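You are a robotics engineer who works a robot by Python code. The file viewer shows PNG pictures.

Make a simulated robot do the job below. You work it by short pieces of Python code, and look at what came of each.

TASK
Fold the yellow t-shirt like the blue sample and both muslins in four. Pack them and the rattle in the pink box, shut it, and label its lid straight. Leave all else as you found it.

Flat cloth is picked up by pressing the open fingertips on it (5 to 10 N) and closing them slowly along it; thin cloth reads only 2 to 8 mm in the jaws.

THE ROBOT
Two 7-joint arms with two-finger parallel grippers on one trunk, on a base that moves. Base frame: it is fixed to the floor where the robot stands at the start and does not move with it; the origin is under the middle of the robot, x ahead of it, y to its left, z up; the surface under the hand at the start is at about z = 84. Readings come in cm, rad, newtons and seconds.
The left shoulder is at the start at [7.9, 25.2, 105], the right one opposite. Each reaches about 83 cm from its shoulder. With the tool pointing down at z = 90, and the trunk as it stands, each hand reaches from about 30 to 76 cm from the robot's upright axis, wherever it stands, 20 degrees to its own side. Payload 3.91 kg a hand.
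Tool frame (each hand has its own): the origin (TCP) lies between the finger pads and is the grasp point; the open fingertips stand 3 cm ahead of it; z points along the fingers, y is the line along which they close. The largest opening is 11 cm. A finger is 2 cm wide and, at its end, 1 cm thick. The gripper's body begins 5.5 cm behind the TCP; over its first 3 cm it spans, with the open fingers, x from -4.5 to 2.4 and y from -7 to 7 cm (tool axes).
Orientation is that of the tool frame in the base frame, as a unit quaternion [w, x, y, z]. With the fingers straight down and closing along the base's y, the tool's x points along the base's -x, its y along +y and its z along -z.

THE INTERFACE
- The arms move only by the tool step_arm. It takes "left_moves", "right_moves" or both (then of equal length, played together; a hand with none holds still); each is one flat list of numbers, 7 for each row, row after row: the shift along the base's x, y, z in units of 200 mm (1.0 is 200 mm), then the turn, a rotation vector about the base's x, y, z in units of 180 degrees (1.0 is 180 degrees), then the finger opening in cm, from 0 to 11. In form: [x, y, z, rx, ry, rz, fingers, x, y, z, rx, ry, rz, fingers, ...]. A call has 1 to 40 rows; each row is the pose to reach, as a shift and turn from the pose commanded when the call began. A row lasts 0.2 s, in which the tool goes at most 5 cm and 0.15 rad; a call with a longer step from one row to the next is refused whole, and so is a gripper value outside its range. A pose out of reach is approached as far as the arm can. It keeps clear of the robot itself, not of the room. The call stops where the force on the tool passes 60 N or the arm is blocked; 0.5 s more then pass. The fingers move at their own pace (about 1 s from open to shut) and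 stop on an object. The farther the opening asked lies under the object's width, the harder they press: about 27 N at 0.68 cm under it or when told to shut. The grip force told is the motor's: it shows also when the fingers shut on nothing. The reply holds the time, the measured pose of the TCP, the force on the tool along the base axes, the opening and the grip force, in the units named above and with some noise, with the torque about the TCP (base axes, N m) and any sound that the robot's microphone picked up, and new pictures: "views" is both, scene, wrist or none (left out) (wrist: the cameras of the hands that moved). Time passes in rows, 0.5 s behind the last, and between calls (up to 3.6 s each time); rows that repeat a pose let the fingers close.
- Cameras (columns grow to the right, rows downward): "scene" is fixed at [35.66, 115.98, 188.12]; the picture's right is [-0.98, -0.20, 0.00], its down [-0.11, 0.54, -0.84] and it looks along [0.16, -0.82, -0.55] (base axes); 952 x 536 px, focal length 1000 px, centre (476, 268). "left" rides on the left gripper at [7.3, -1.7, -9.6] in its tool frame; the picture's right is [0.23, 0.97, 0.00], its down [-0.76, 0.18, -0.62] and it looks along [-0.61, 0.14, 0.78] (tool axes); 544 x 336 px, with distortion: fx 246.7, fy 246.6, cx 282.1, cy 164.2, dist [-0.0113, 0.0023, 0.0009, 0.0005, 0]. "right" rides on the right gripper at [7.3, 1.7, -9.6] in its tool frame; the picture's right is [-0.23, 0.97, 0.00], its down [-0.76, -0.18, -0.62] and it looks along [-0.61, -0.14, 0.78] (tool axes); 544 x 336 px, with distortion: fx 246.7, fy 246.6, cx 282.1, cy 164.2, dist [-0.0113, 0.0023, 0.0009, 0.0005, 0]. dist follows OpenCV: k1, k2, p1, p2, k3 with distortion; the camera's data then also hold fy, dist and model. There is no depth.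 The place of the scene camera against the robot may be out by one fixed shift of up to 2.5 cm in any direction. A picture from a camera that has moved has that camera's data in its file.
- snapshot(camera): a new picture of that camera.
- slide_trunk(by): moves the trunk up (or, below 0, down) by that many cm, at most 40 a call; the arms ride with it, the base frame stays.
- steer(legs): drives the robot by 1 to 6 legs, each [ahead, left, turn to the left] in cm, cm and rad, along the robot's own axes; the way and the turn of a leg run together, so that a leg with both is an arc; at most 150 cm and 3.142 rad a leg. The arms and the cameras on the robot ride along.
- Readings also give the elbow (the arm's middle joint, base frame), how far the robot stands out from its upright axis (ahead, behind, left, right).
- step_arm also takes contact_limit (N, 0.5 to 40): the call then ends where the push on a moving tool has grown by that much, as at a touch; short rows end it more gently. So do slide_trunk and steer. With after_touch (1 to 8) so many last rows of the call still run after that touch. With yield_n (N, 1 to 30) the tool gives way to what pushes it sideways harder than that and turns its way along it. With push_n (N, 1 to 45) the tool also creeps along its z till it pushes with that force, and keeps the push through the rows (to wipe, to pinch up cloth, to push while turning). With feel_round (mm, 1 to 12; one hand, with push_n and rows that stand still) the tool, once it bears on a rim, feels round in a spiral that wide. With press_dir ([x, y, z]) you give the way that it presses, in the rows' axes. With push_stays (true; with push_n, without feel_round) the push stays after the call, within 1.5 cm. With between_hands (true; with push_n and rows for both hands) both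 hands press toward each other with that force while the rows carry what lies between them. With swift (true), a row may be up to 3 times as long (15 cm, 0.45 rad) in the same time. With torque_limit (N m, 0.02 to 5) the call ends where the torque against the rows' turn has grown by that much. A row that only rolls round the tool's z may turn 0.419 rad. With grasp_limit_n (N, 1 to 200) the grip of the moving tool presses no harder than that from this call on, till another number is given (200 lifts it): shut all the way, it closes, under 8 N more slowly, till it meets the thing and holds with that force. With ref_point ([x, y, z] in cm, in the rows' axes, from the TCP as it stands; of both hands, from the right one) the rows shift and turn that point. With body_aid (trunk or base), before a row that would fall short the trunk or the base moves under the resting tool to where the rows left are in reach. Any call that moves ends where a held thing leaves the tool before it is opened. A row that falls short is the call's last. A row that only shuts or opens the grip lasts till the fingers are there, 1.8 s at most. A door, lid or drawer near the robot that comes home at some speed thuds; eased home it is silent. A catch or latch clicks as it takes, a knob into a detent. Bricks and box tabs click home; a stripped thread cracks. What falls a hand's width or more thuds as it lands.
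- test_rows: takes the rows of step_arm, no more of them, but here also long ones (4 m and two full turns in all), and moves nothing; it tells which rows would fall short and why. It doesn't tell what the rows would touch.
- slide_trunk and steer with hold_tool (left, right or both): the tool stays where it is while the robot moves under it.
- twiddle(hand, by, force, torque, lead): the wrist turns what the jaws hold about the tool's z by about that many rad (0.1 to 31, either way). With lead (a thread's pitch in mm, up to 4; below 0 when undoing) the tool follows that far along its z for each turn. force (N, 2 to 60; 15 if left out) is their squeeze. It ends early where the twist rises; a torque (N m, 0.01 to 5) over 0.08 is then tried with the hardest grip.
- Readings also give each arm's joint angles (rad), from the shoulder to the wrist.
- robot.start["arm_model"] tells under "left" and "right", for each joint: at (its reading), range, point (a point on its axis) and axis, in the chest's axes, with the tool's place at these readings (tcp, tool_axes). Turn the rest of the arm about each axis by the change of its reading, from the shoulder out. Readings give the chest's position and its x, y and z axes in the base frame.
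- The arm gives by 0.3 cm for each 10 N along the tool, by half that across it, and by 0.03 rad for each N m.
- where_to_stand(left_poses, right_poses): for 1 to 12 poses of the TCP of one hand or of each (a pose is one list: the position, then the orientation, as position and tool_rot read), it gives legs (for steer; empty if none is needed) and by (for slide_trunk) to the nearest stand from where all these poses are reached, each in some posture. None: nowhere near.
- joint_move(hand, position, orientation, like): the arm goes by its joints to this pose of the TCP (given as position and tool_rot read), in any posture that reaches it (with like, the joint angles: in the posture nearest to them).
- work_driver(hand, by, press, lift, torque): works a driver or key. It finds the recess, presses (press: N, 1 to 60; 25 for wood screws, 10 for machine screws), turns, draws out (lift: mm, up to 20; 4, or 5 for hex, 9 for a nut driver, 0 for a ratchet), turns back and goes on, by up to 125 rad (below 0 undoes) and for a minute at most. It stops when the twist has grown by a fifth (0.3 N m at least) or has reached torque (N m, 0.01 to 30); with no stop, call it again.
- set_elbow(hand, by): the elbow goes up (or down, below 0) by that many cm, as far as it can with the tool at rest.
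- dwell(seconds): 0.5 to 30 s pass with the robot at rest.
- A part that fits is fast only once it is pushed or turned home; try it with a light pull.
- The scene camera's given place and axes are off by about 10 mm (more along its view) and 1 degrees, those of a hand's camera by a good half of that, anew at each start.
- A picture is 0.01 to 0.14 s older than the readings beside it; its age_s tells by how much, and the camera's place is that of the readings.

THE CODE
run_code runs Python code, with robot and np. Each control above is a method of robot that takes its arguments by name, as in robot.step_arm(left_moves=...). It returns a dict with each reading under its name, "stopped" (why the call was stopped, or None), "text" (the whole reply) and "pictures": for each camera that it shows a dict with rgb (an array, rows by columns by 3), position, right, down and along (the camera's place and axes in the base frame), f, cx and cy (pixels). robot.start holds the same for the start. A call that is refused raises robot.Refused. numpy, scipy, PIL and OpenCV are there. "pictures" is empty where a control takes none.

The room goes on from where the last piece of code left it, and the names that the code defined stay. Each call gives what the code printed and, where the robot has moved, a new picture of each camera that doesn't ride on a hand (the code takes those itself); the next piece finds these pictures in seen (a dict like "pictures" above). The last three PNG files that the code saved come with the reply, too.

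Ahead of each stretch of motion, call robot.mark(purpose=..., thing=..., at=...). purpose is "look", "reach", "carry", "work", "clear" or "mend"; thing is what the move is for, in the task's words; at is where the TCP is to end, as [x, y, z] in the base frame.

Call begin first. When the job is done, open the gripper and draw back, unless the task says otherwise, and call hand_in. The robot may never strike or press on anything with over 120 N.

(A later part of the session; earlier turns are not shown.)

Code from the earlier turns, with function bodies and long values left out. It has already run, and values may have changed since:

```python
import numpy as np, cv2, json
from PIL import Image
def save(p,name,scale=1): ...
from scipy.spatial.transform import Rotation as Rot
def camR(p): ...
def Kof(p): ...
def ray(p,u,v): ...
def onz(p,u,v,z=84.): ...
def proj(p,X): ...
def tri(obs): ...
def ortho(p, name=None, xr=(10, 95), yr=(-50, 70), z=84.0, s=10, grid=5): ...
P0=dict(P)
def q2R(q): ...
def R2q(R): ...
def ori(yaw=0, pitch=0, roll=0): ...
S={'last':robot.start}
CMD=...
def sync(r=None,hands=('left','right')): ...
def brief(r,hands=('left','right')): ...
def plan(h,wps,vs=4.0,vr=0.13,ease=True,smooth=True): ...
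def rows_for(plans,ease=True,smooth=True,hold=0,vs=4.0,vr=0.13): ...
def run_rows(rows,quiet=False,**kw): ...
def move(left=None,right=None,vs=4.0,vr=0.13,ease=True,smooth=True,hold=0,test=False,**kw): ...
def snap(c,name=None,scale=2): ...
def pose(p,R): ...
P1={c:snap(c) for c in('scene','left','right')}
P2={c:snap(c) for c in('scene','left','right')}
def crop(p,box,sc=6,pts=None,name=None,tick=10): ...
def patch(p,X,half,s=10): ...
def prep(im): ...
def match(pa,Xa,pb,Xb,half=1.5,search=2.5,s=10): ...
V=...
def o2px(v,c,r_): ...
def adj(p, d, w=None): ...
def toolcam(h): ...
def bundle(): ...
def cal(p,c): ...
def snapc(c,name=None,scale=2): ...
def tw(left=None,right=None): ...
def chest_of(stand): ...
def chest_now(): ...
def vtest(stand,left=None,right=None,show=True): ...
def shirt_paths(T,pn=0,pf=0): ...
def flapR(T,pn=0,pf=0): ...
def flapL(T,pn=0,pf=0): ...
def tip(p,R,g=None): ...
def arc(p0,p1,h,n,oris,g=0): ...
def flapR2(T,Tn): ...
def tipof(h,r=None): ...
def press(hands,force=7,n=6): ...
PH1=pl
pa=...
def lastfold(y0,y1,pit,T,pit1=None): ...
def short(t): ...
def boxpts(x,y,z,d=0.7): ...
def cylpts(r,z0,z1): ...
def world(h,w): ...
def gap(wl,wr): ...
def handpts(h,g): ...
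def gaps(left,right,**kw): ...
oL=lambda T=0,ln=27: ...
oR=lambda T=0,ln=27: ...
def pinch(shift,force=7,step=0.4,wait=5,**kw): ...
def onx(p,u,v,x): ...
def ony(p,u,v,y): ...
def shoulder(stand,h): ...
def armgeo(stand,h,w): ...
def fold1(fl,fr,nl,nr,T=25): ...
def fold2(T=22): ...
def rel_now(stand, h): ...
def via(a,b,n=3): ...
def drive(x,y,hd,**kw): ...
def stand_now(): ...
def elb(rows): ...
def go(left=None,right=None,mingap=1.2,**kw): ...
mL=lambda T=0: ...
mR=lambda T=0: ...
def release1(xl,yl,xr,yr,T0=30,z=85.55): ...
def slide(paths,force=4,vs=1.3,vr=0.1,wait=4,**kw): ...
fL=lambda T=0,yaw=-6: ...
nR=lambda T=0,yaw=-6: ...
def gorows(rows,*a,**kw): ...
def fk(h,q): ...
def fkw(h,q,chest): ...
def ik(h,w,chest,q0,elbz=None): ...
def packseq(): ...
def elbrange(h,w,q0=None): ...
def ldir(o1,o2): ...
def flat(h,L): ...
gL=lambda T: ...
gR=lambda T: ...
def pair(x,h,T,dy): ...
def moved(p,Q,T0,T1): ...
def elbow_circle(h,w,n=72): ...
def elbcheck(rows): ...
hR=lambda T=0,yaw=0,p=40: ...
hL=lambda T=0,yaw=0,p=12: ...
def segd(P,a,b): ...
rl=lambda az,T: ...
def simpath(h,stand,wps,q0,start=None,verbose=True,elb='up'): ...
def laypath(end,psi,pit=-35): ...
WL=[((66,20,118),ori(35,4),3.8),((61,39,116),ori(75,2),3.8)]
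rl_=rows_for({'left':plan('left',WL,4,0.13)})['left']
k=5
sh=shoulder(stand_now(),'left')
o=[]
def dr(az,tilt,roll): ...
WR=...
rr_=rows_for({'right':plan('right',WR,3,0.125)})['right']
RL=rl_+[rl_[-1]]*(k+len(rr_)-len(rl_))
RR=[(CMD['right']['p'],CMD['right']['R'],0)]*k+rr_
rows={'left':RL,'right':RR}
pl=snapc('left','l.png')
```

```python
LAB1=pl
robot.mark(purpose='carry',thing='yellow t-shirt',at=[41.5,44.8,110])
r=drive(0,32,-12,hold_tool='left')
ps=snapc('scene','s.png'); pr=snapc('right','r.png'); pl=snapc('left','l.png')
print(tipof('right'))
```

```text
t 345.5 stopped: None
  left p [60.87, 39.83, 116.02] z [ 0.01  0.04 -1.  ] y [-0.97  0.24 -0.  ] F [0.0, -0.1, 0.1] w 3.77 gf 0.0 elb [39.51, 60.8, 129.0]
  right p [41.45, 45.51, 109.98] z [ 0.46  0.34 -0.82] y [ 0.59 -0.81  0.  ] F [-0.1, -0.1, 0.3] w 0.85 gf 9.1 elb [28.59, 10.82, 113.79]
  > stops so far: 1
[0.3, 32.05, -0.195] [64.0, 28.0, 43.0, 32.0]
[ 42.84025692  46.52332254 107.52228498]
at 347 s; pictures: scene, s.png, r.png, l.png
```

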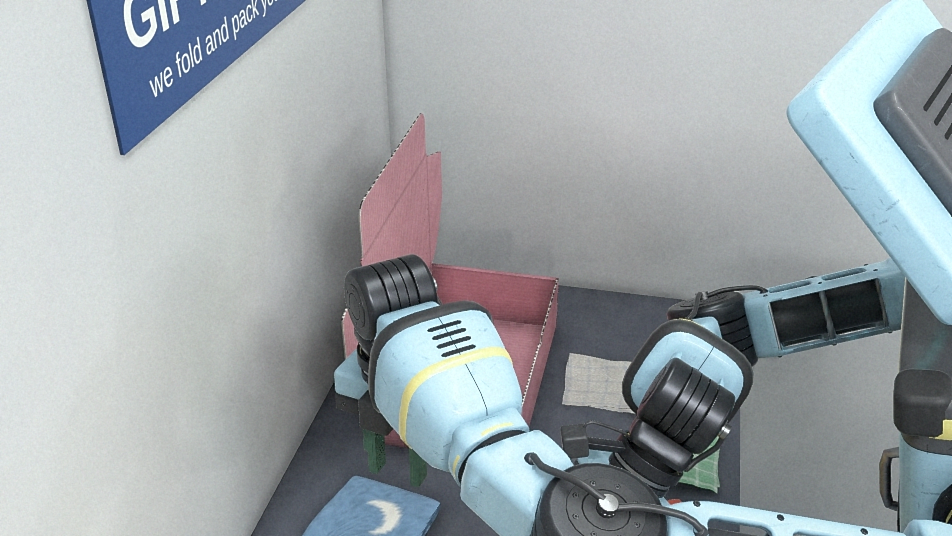

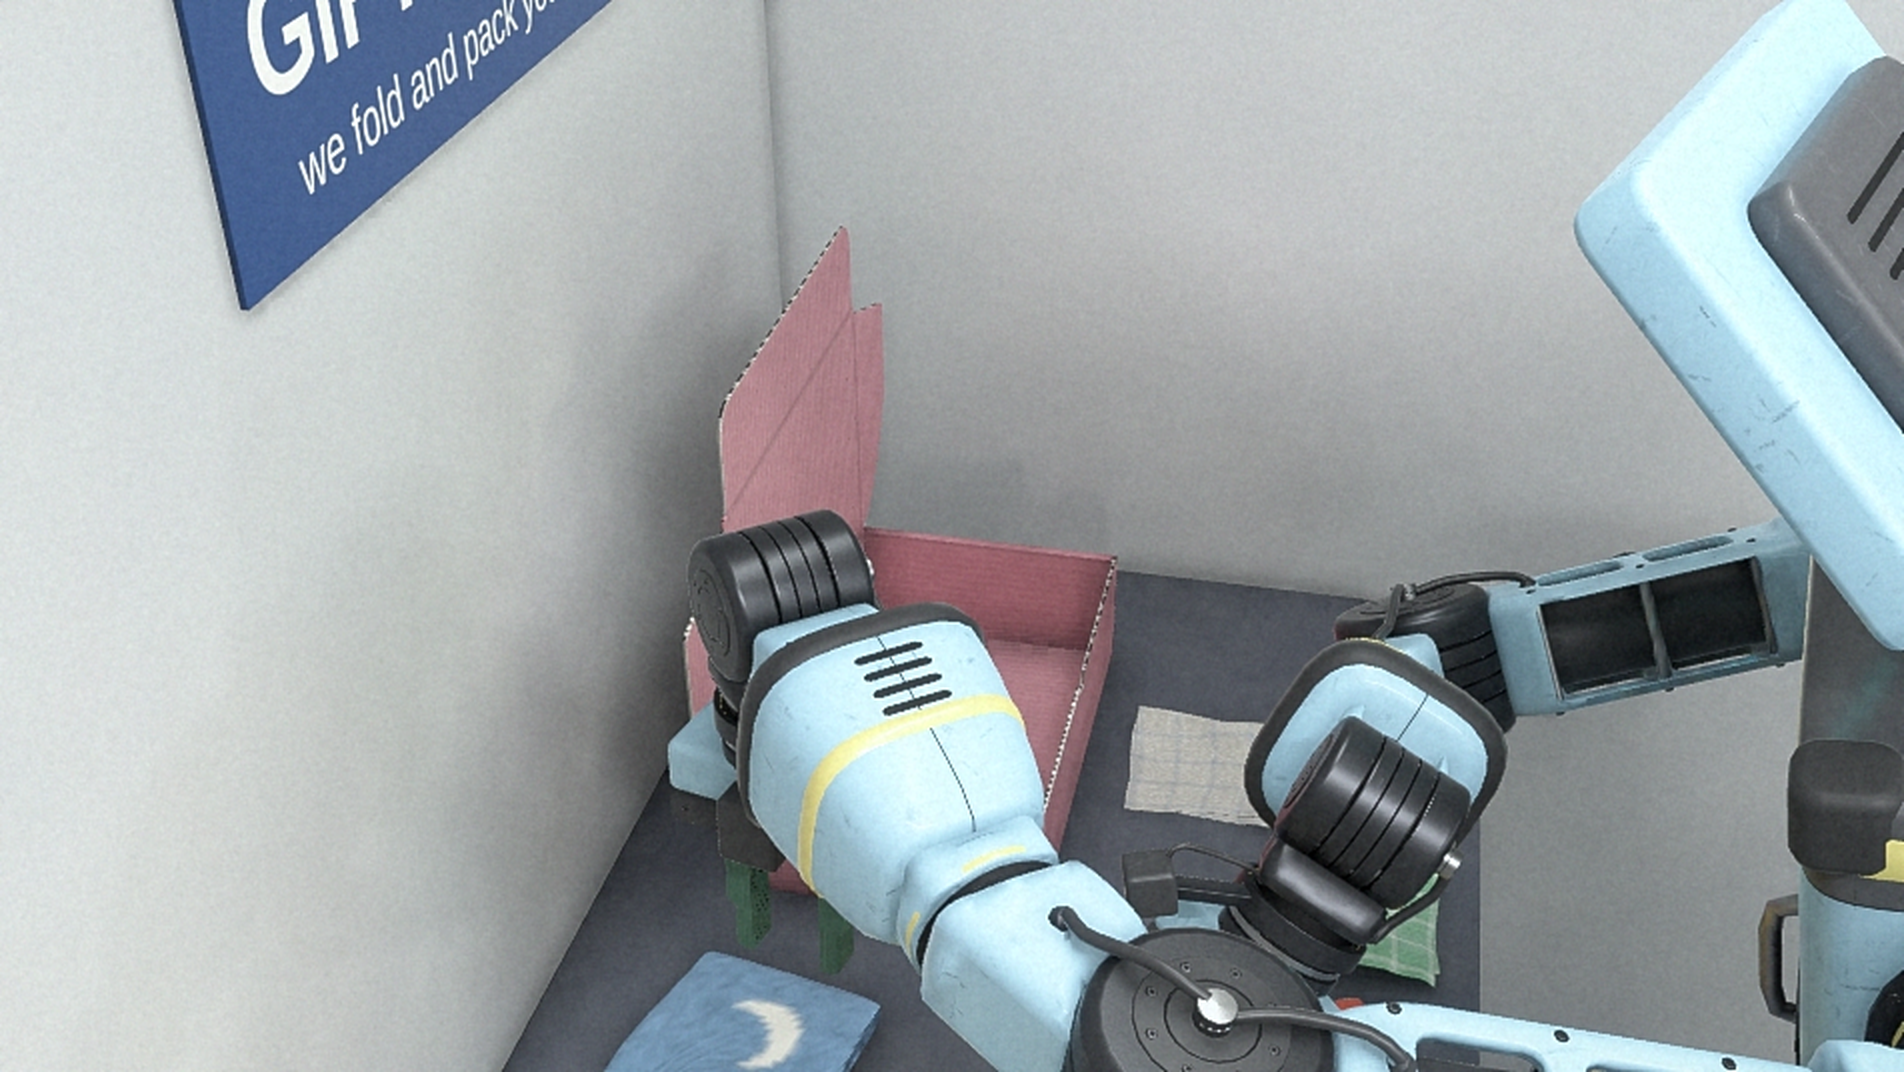

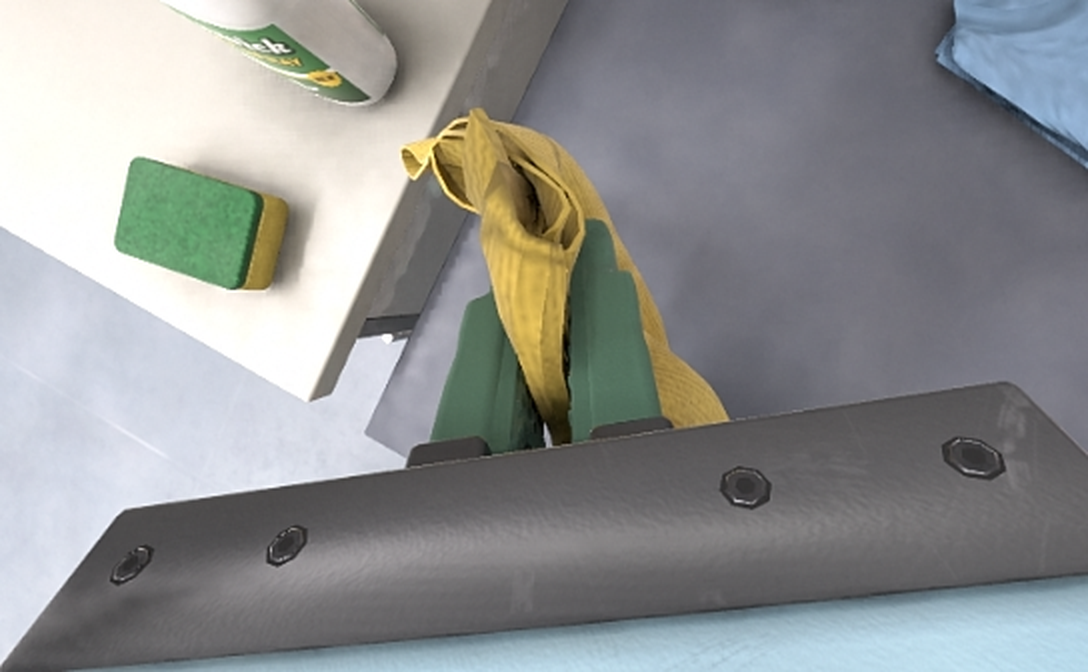

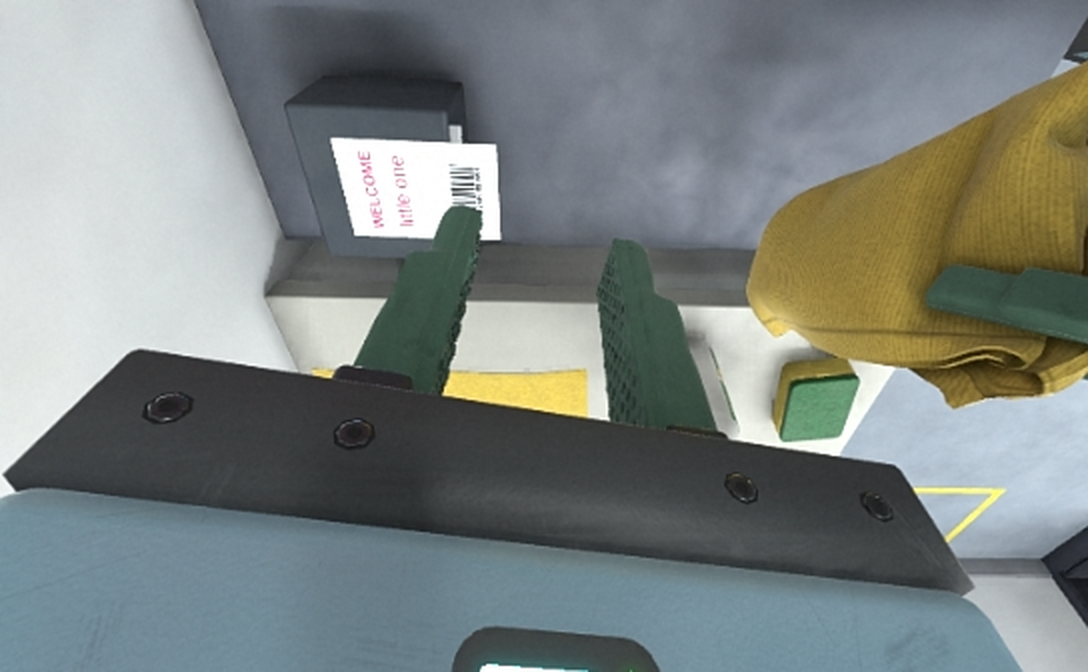

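```python
LAB2=pl
d=np.array([0.56,-0.83,0]);e=np.array([50.5,32.5,84.25])
WR=[tip(e-d*s+[0,0,h],ori(ps_,pt,-T),0) for s,h,ps_,pt,T in[(15.5,19,-144,-35,10),(13,14.5,-144,-35,18),(9.5,10,-146,-33,26),(5.3,5.8,-150,-29,35),(0,2.5,-154,-25,42)]]
WL=[((60,42,114),ori(178,0),3.8)]
rows=rows_for({'left':plan('left',WL,4,0.12),'right':plan('right',WR,1.5,0.08)},hold=1)
print(min(world('right',w)[:,2].min() for w in rows['right']), np.sort(world('right',rows['right'][-1])[:,2])[:60:6])
elbcheck(rows)
gorows(rows,dry=True)
```

```text
85.76680281927628 [85.76680282 86.25840141 86.45130426 86.60833755 86.77049873 86.87810742
 86.97877242 87.09993614 87.17680316 87.26209732]
left 
  0: low 116 up 142 j5 -0.62 j6 1.29 j7 -1.13 e0.0 d58
  3: low 115 up 142 j5 -0.63 j6 1.28 j7 -0.87 e0.0 d57
  6: low 115 up 142 j5 -0.63 j6 1.27 j7 -0.60 e0.0 d57
  9: low 115 up 142 j5 -0.63 j6 1.26 j7 -0.33 e0.0 d57
  12: low 114 up 142 j5 -0.64 j6 1.25 j7 -0.07 e0.0 d57
  15: low 114 up 142 j5 -0.64 j6 1.23 j7 0.20 e0.0 d56
  18: low 113 up 142 j5 -0.65 j6 1.22 j7 0.47 e0.0 d56
  21: low 113 up 142 j5 -0.65 j6 1.21 j7 0.61 e0.0 d56
right 
  0: low 103 up 145 j5 -1.40 j6 0.35 j7 1.26 e0.0 d48
  3: low 100 up 143 j5 -1.81 j6 0.13 j7 1.73 e0.0 d46
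  6: low 98 up 140 j5 -2.86 j6 0.07 j7 2.71 e0.0 d47
  9: low 97 up 135 j5 -2.86 j6 0.04 j7 2.57 e0.0 d48
  12: low 97 up 133 j5 -1.79 j6 -0.18 j7 1.56 e0.0 d50
  15: low 97 up 129 j5 -2.25 j6 -0.27 j7 1.96 e0.0 d52
  18: low 98 up 125 j5 -2.49 j6 -0.41 j7 2.16 e0.0 d55
  21: low 98 up 124 j5 -2.56 j6 -0.49 j7 2.23 e0.0 d57
22 rows, gap 8.6, elbow bound -5.0, every row is in reach
NOT MOVED
at 347 s; pictures: scene
```

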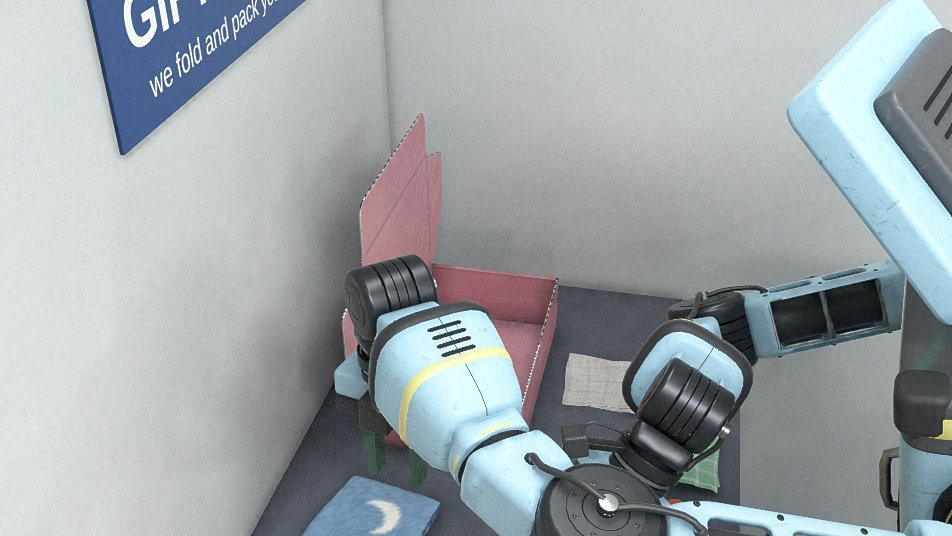

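```python
robot.mark(purpose='carry',thing='yellow t-shirt',at=[float(v) for v in rows['right'][-1][0]])
r=gorows(rows)
pr=snapc('right','r.png'); pl=snapc('left','l.png')
ortho(pl,'o.png',xr=(25,65),yr=(18,58),z=85,s=20);
```

```text
22 rows, gap 8.6, elbow bound -5.0, every row is in reach
t 351.7 stopped: None
  left p [59.99, 41.99, 113.99] z [ 0.  0. -1.] y [-0.03 -1.   -0.  ] F [-0.2, -0.3, 0.0] w 3.77 gf 0.0 elb [39.1, 64.0, 127.5]
  right p [50.09, 30.19, 88.8] z [ 0.12  0.73 -0.67] y [ 0.33 -0.67 -0.67] F [-0.5, 0.1, 0.1] w 0.85 gf 8.9 elb [21.5, 0.39, 102.31]
  > left joints allow a turn about the tool's z of: [3.84, -2.094]
  > right joints allow a turn about the tool's z of: [2.967, -3.142]
  > stops so far: 1
at 352 s; pictures: scene, r.png, l.png, o.png
```

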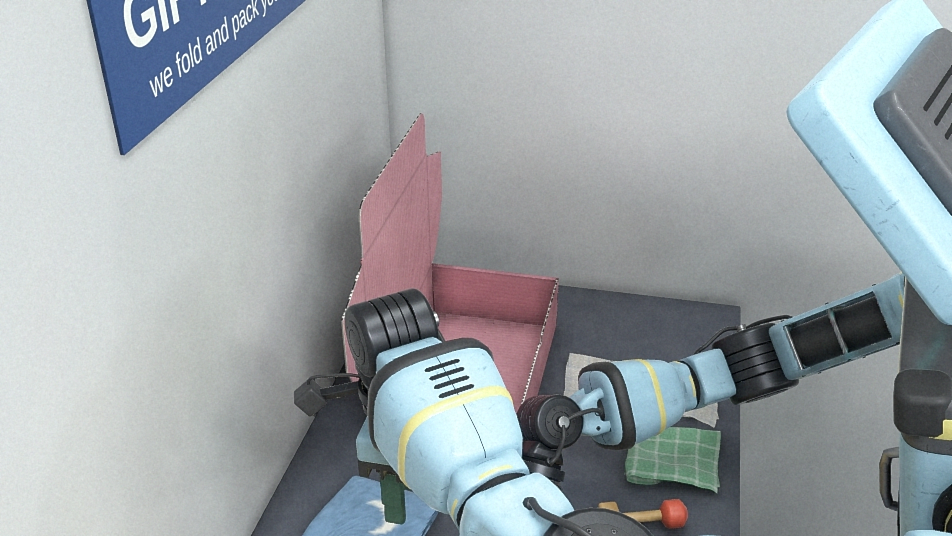

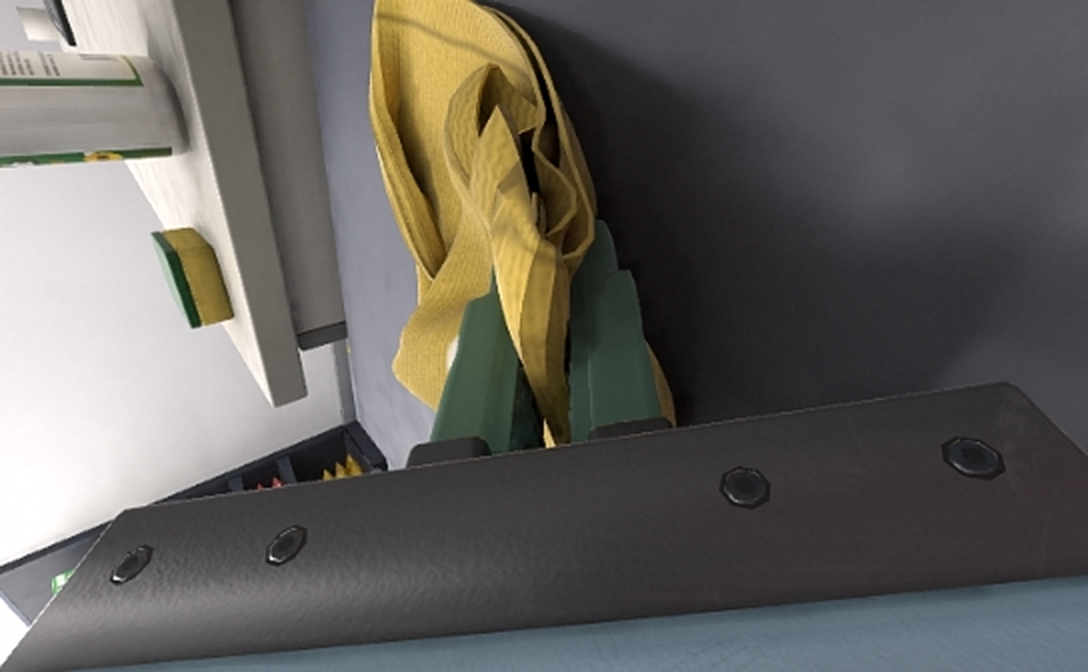

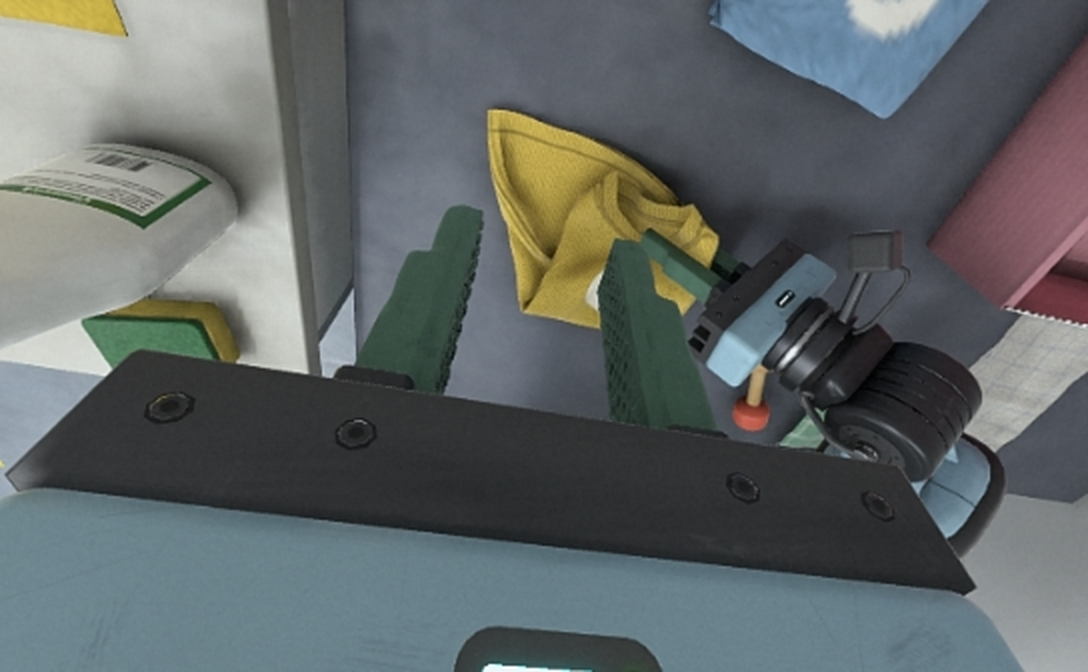

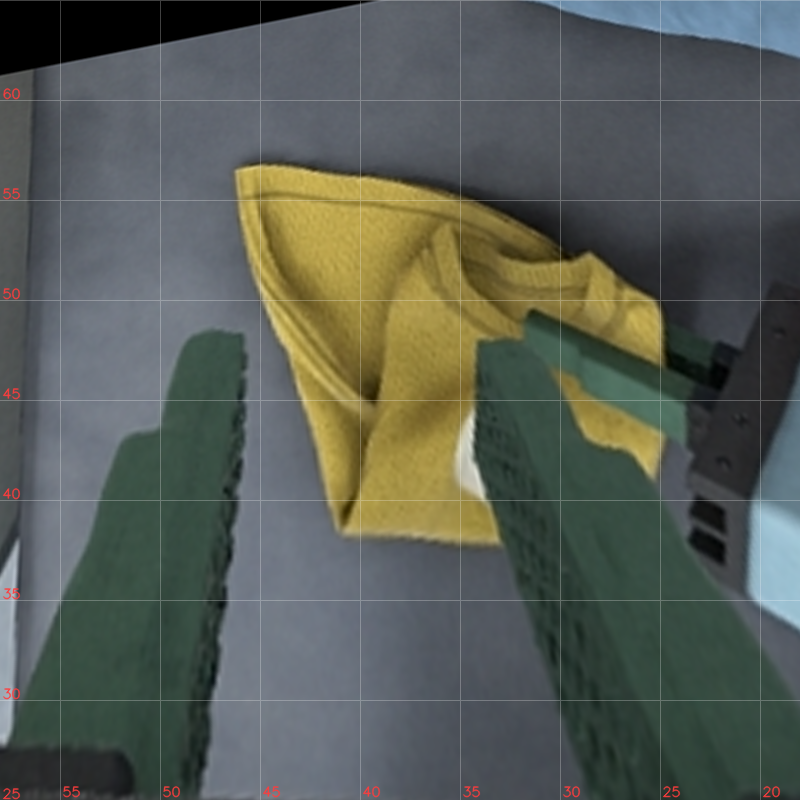

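```python
crop(pl,(230,40,380,180),7,name='c1.png');crop(pr,(170,0,340,220),5,name='c2.png')
ortho(pl,'o.png',xr=(20,80),yr=(50,90),z=89,s=12);
```

```text
at 352 s; pictures: c1.png, c2.png, o.png
```

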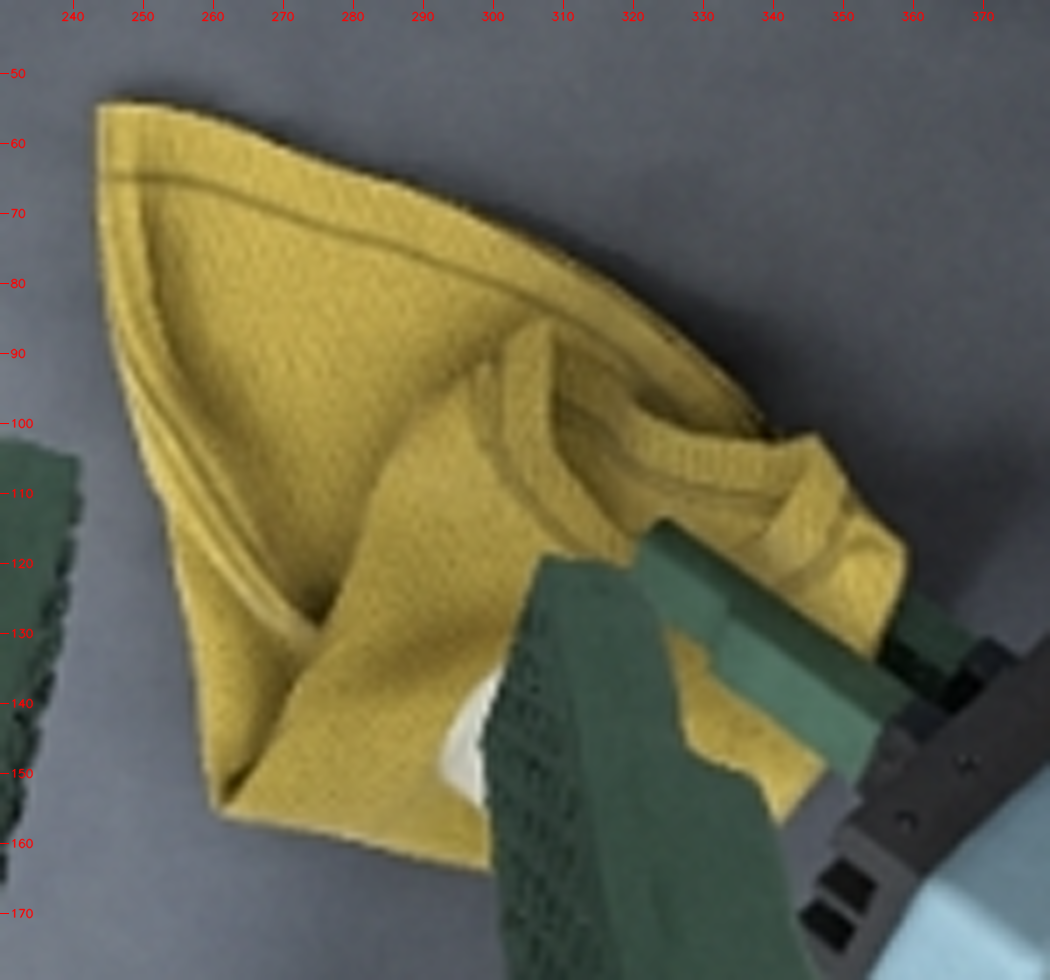

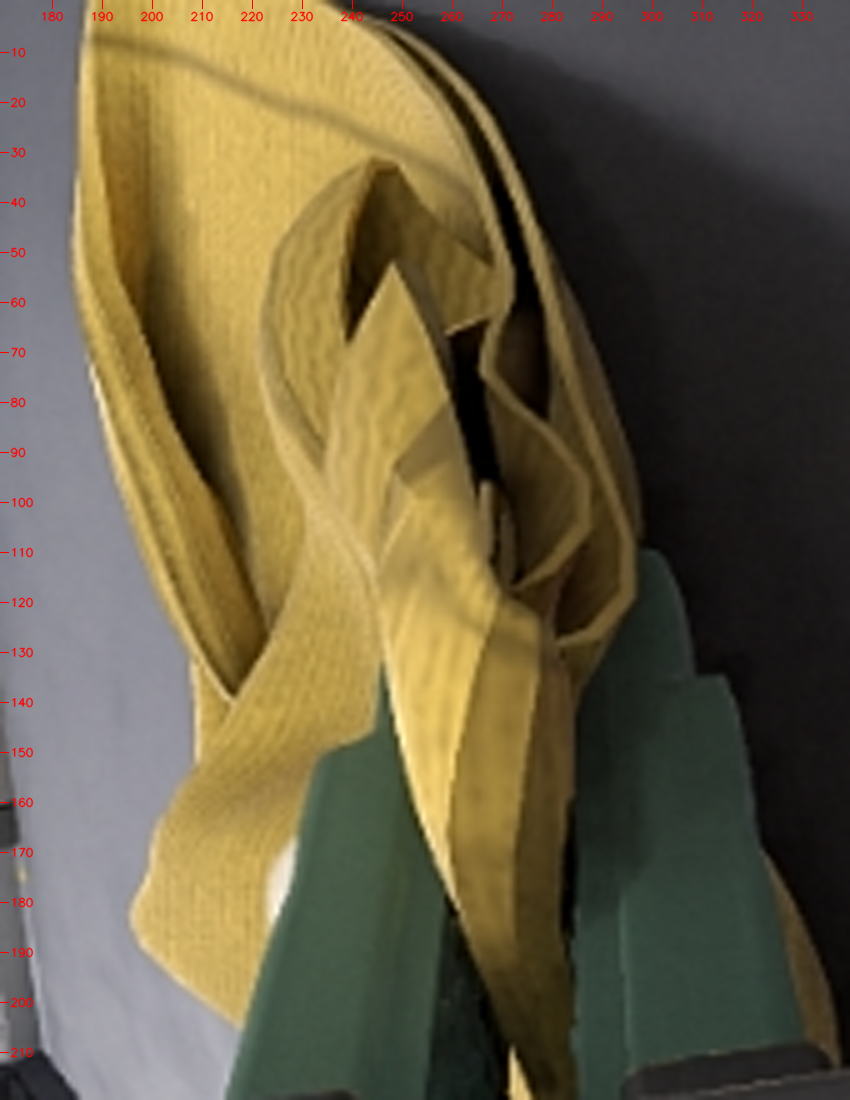

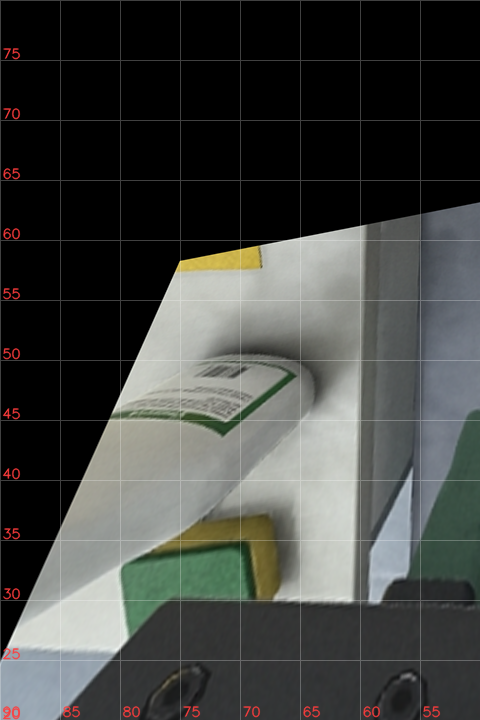

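```python
import os,glob
print(sorted(glob.glob('*.png'),key=os.path.getmtime))
pics=[(k,np.round(v['position']).tolist()) for k,v in globals().items() if isinstance(v,dict) and 'rgb' in v and 'position' in v]
print(pics)
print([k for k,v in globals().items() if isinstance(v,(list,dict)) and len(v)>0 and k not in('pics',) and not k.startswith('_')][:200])
```

```text
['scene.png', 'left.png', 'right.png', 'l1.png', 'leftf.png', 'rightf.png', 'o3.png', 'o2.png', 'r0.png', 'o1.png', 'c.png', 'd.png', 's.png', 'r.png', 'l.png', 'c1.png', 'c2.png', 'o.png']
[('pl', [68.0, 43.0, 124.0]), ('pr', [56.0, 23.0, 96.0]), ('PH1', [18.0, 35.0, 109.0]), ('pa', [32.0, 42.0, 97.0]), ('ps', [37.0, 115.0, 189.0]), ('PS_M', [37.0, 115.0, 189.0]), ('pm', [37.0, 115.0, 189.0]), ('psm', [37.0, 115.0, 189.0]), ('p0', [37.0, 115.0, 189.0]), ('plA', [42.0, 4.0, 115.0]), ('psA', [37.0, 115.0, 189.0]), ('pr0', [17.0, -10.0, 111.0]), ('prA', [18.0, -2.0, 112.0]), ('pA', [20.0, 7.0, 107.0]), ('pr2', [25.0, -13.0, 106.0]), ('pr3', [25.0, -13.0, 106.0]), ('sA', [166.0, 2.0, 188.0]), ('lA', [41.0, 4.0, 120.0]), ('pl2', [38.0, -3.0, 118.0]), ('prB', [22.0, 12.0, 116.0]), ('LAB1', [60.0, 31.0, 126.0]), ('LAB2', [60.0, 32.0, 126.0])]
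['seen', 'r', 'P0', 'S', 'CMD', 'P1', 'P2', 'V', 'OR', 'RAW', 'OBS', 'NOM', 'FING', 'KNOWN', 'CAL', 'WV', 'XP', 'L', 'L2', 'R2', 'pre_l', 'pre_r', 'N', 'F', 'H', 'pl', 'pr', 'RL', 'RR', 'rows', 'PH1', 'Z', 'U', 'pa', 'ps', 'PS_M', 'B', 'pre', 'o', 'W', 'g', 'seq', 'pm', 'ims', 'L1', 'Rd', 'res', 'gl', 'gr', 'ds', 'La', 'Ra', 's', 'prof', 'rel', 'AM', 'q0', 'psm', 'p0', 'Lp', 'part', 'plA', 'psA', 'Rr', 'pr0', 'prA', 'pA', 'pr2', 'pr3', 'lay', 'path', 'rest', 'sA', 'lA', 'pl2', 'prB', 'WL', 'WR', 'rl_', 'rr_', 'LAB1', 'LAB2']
at 352 s; pictures: none, as the robot has not moved
```

```python
a=Image.open('o3.png');b=Image.open('o2.png');c=Image.open('o1.png');print(a.size,b.size,c.size)
ims=[np.array(Image.open(n).convert('RGB').resize((600,int(600*Image.open(n).size[1]/Image.open(n).size[0])))) for n in['o3.png','o2.png','o1.png']]
H_=max(i.shape[0] for i in ims);Image.fromarray(np.hstack([np.pad(i,((0,H_-i.shape[0]),(0,0),(0,0))) for i in ims])).save('c1.png')
print(type(P0),list(P0)[:5],list(P1)[:5],list(P2)[:5],type(V),list(V)[:10] )
Image.fromarray(np.hstack([cv2.resize(PH1['rgb'],None,fx=1.5,fy=1.5),cv2.resize(pa['rgb'],None,fx=1.5,fy=1.5)])).save('c2.png')
```

```text
(920, 1360) (1350, 810) (1428, 588)
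<class 'dict'> ['scene', 'left', 'right'] ['scene', 'left', 'right'] ['scene', 'left', 'right'] <class 'dict'> ['s0', 's2', 'l0', 'l1', 'l2', 'r0', 'r1', 'r2']
at 352 s; pictures: c1.png, c2.png
```

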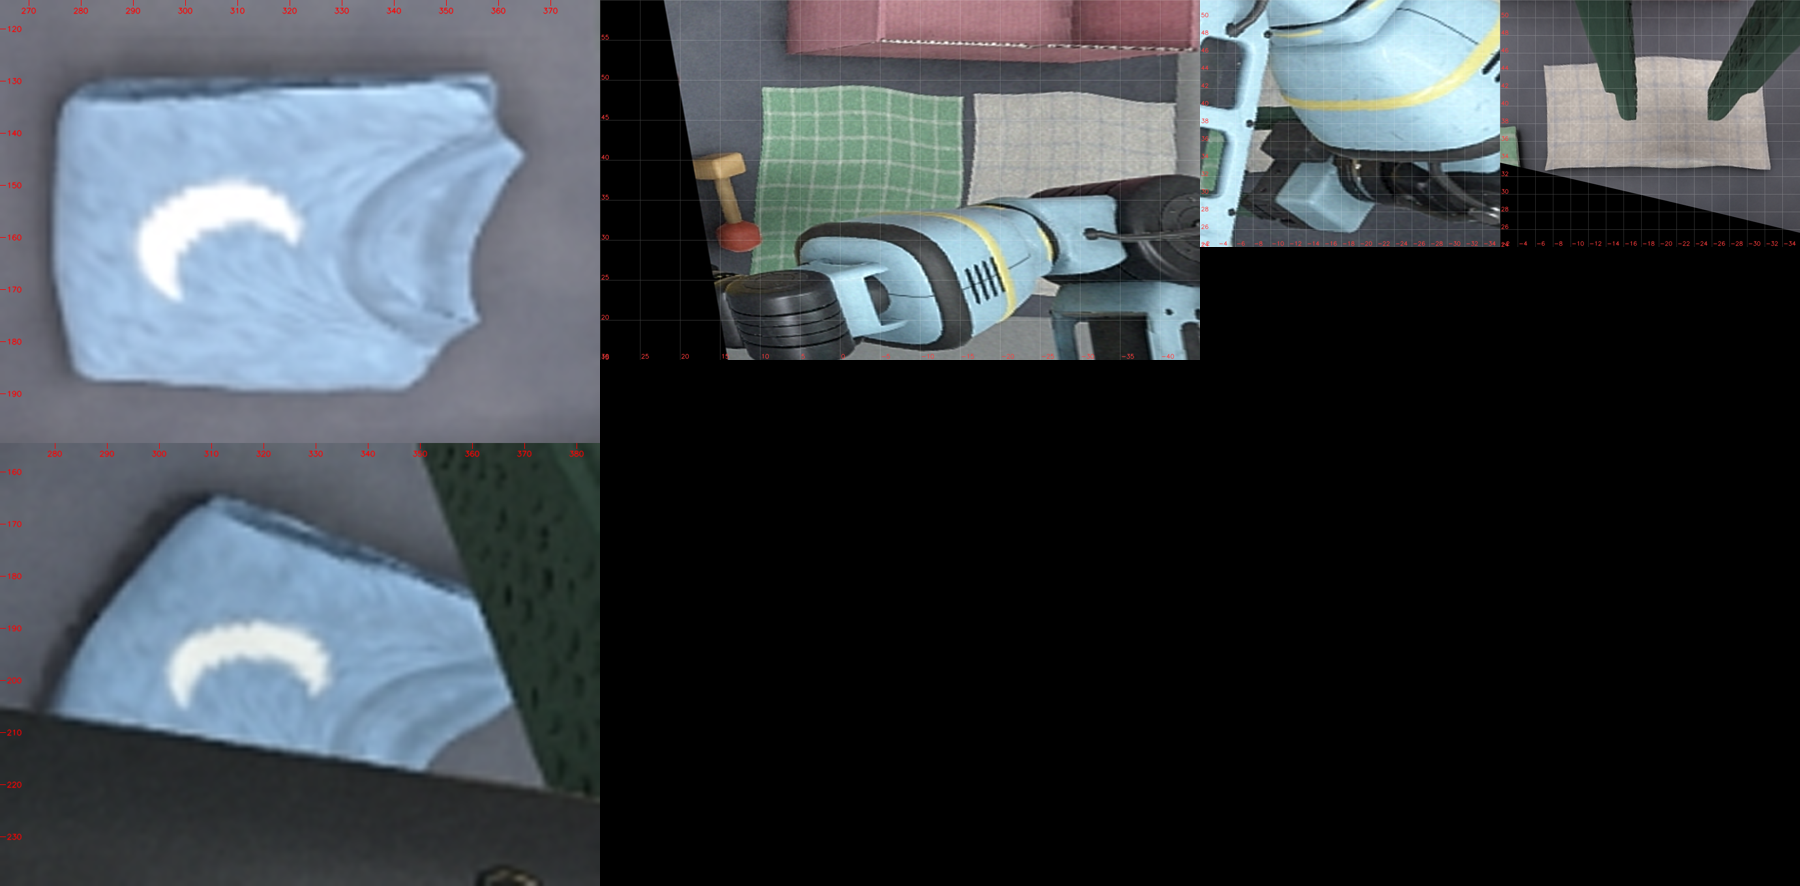

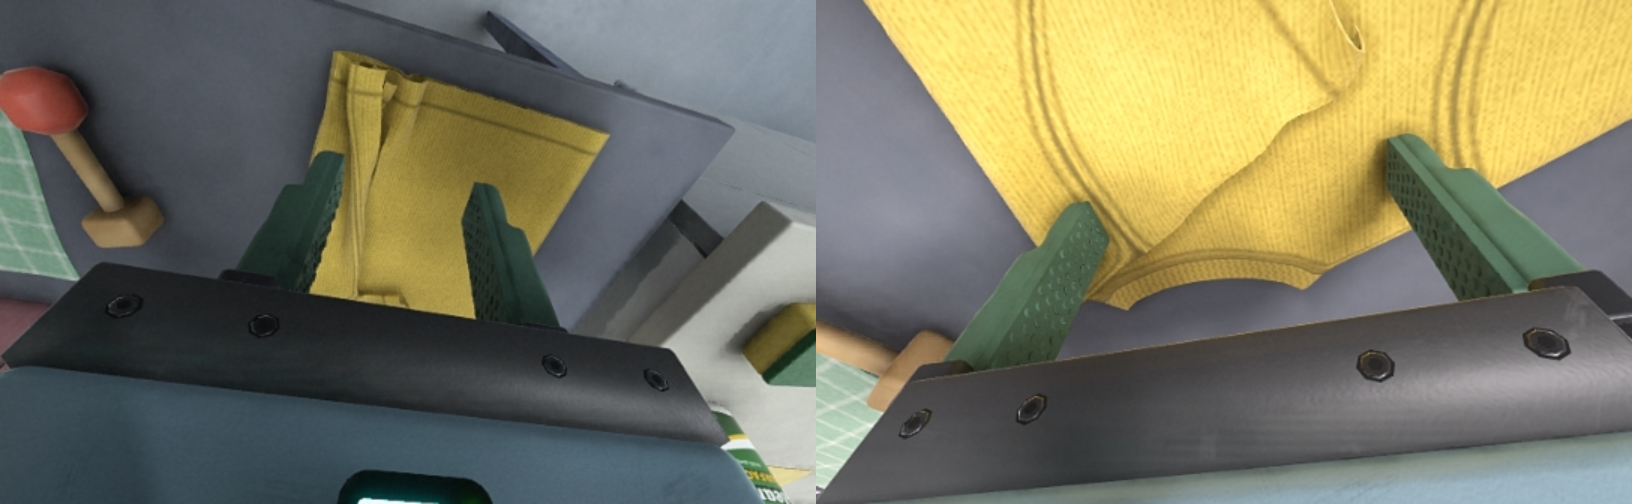

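```python
ims=[]
for k in['l0','l1','l2']:
    try:
        p=V[k]; p=cal(p,'left')
        ims.append(ortho(p,None,xr=(18,88),yr=(10,62),z=84.6,s=11))
    except Exception as e: print(k,e)
Image.fromarray(np.hstack(ims)).save('c1.png')
```

```text
l0 dictionary update sequence element #0 has length 12; 2 is required
l1 dictionary update sequence element #0 has length 12; 2 is required
l2 dictionary update sequence element #0 has length 12; 2 is required
Traceback (most recent call last):
  File "code167", line 8, in <module>
    Image.fromarray(np.hstack(ims)).save('c1.png')
                    ~~~~~~~~~^^^^^
ValueError: need at least one array to concatenate
at 352 s; pictures: none, as the robot has not moved
```

```python
ims=[]
for P in[P0,P1,P2]:
    p=cal(dict(P['left']),'left');print(p['position'])
    ims.append(ortho(p,None,xr=(18,88),yr=(10,62),z=84.6,s=11))
Image.fromarray(np.hstack(ims)).save('c1.png')
```

```text
[ 35.07414901   5.61758425 108.63724676]
[ 35.16505169   5.66859928 121.50604654]
[ 23.85674792  39.25963426 121.62515843]
at 352 s; pictures: c1.png
```

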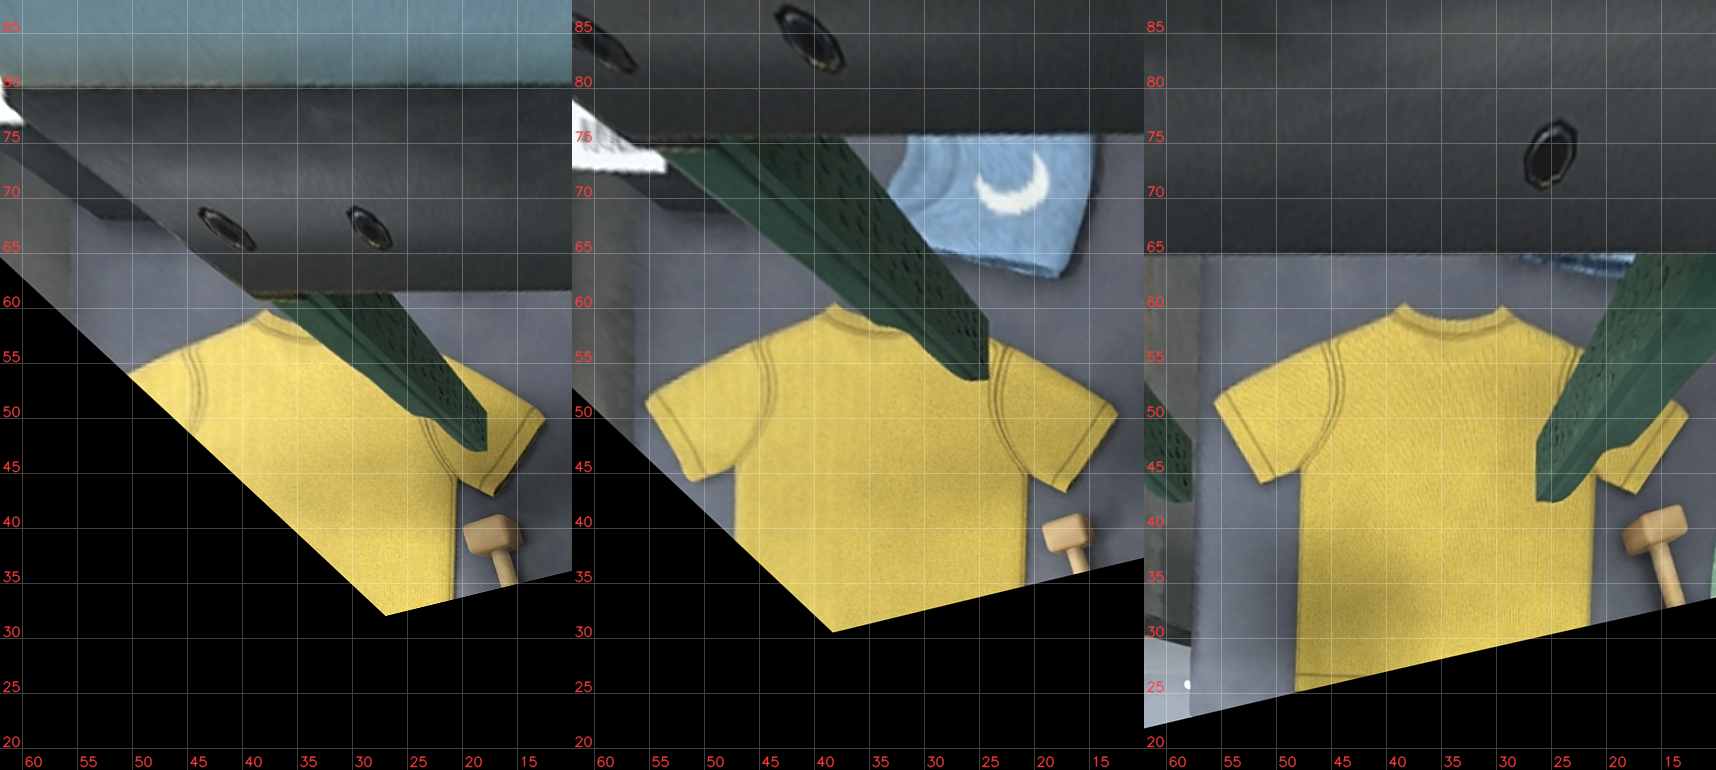

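```python
print('far collar',tri([(pl,307.5,85),(pr,246,31.5)]))
print('near collar',tri([(pl,346,101.5),(pr,248.5,52)]))
print('tuck pt',tri([(pl,275,131),(pr,216,139)]))
print('spine far',tri([(pl,261,155.5),(pr,196,183)]))
print('hem stitch far',tri([(pl,244.5,65),(pr,187.5,7.5)]))
# bottle from the earlier right picture
R1=q2R(S['last']['right_tool_rot']);T1=np.array(S['last']['right_position'])
Q=ori(33,70)*R1.inv();pold=moved(pr,Q,T1,np.array([44.27,32.83,109.93]))
for uv in[(517,80),(515,120),(493,115),(540,118),(515,10),(535,60)]:
    print(uv,np.round(ony(pold,*uv,68),1))
print(onz(pl,100,100,89),onz(pl,100,100,90))
```

```text
far collar (array([54.72760885, 35.93041532, 86.73886737]), [array([ 0.6, -1.5]), array([-1.6,  4.3])])
near collar (array([54.66643762, 30.54461814, 90.51842195]), [array([ 0.3, -0.8]), array([-1.2,  3.4])])
tuck pt (array([46.23238636, 39.53055605, 86.89304022]), [array([-0.1, -3.6]), array([-2.6,  7.2])])
spine far (array([41.34179655, 41.25490879, 88.0891271 ]), [array([-0.6, -3. ]), array([-2. ,  5.8])])
hem stitch far (array([55.4029196 , 45.85677543, 85.34744313]), [array([ 0.5, -1.8]), array([-0.9,  3.5])])
(517, 80) [ 48.6  68.  111.8]
(515, 120) [ 48.5  68.  116.7]
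(493, 115) [ 50.9  68.  116.1]
(540, 118) [ 46.2  68.  116.5]
(515, 10) [ 49.2  68.  104. ]
(535, 60) [ 47.1  68.  109.8]
[46.99152152 66.41341894 89.        ] [47.57825734 65.73928958 90.        ]
at 352 s; pictures: none, as the robot has not moved
```

```python
BOT=np.array([[48.5,68,z] for z in np.arange(90,118,1.)])
def botgap(w,stand=None):
    c,d=elbow_circle('left',w);wr=w[0]-19*w[1].apply([0,0,1]);sh=shoulder(stand_now(),'left')
    return min(min(segd(BOT,e,wr).min(),segd(BOT,sh,e).min()) for e in c)
c=CMD['right'];zf=c['R'].apply([0,0,1]);p0_=c['p'].copy()
WR=[(p0_-0.3*zf,c['R'],1.8),(p0_-2*zf+[0,0,0.0],c['R'],2.8),(p0_-6*zf+[0,0,0.3],c['R'],3.2),tip((51,25,101),ori(-172,-14,-38),3.4)]
rows=rows_for({'right':plan('right',WR[:3],1.2,0.1)})
rows['right']=[(p0_,c['R'],1.5)]*2+rows['right']
print(min(world('right',w)[:,2].min() for w in rows['right']))
robot.mark(purpose='clear',thing='yellow t-shirt',at=[float(v) for v in WR[2][0]])
r=gorows(rows)
pr=snapc('right','r.png'); pl=snapc('left','l.png')
ortho(pl,'o.png',xr=(30,62),yr=(20,52),z=85.5,s=25);
```

```text
85.26495486450713
9 rows, gap 18.7, elbow bound -9.6, every row is in reach
t 355.1 stopped: None
  right p [49.48, 25.9, 93.14] z [ 0.11  0.73 -0.68] y [ 0.32 -0.67 -0.67] F [-0.3, 0.0, -0.3] w 3.15 gf 0.1 elb [20.89, -3.69, 103.4]
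  > right joints allow a turn about the tool's z of: [2.793, -3.142]
  > stops so far: 1
at 355 s; pictures: scene, r.png, l.png, o.png
```

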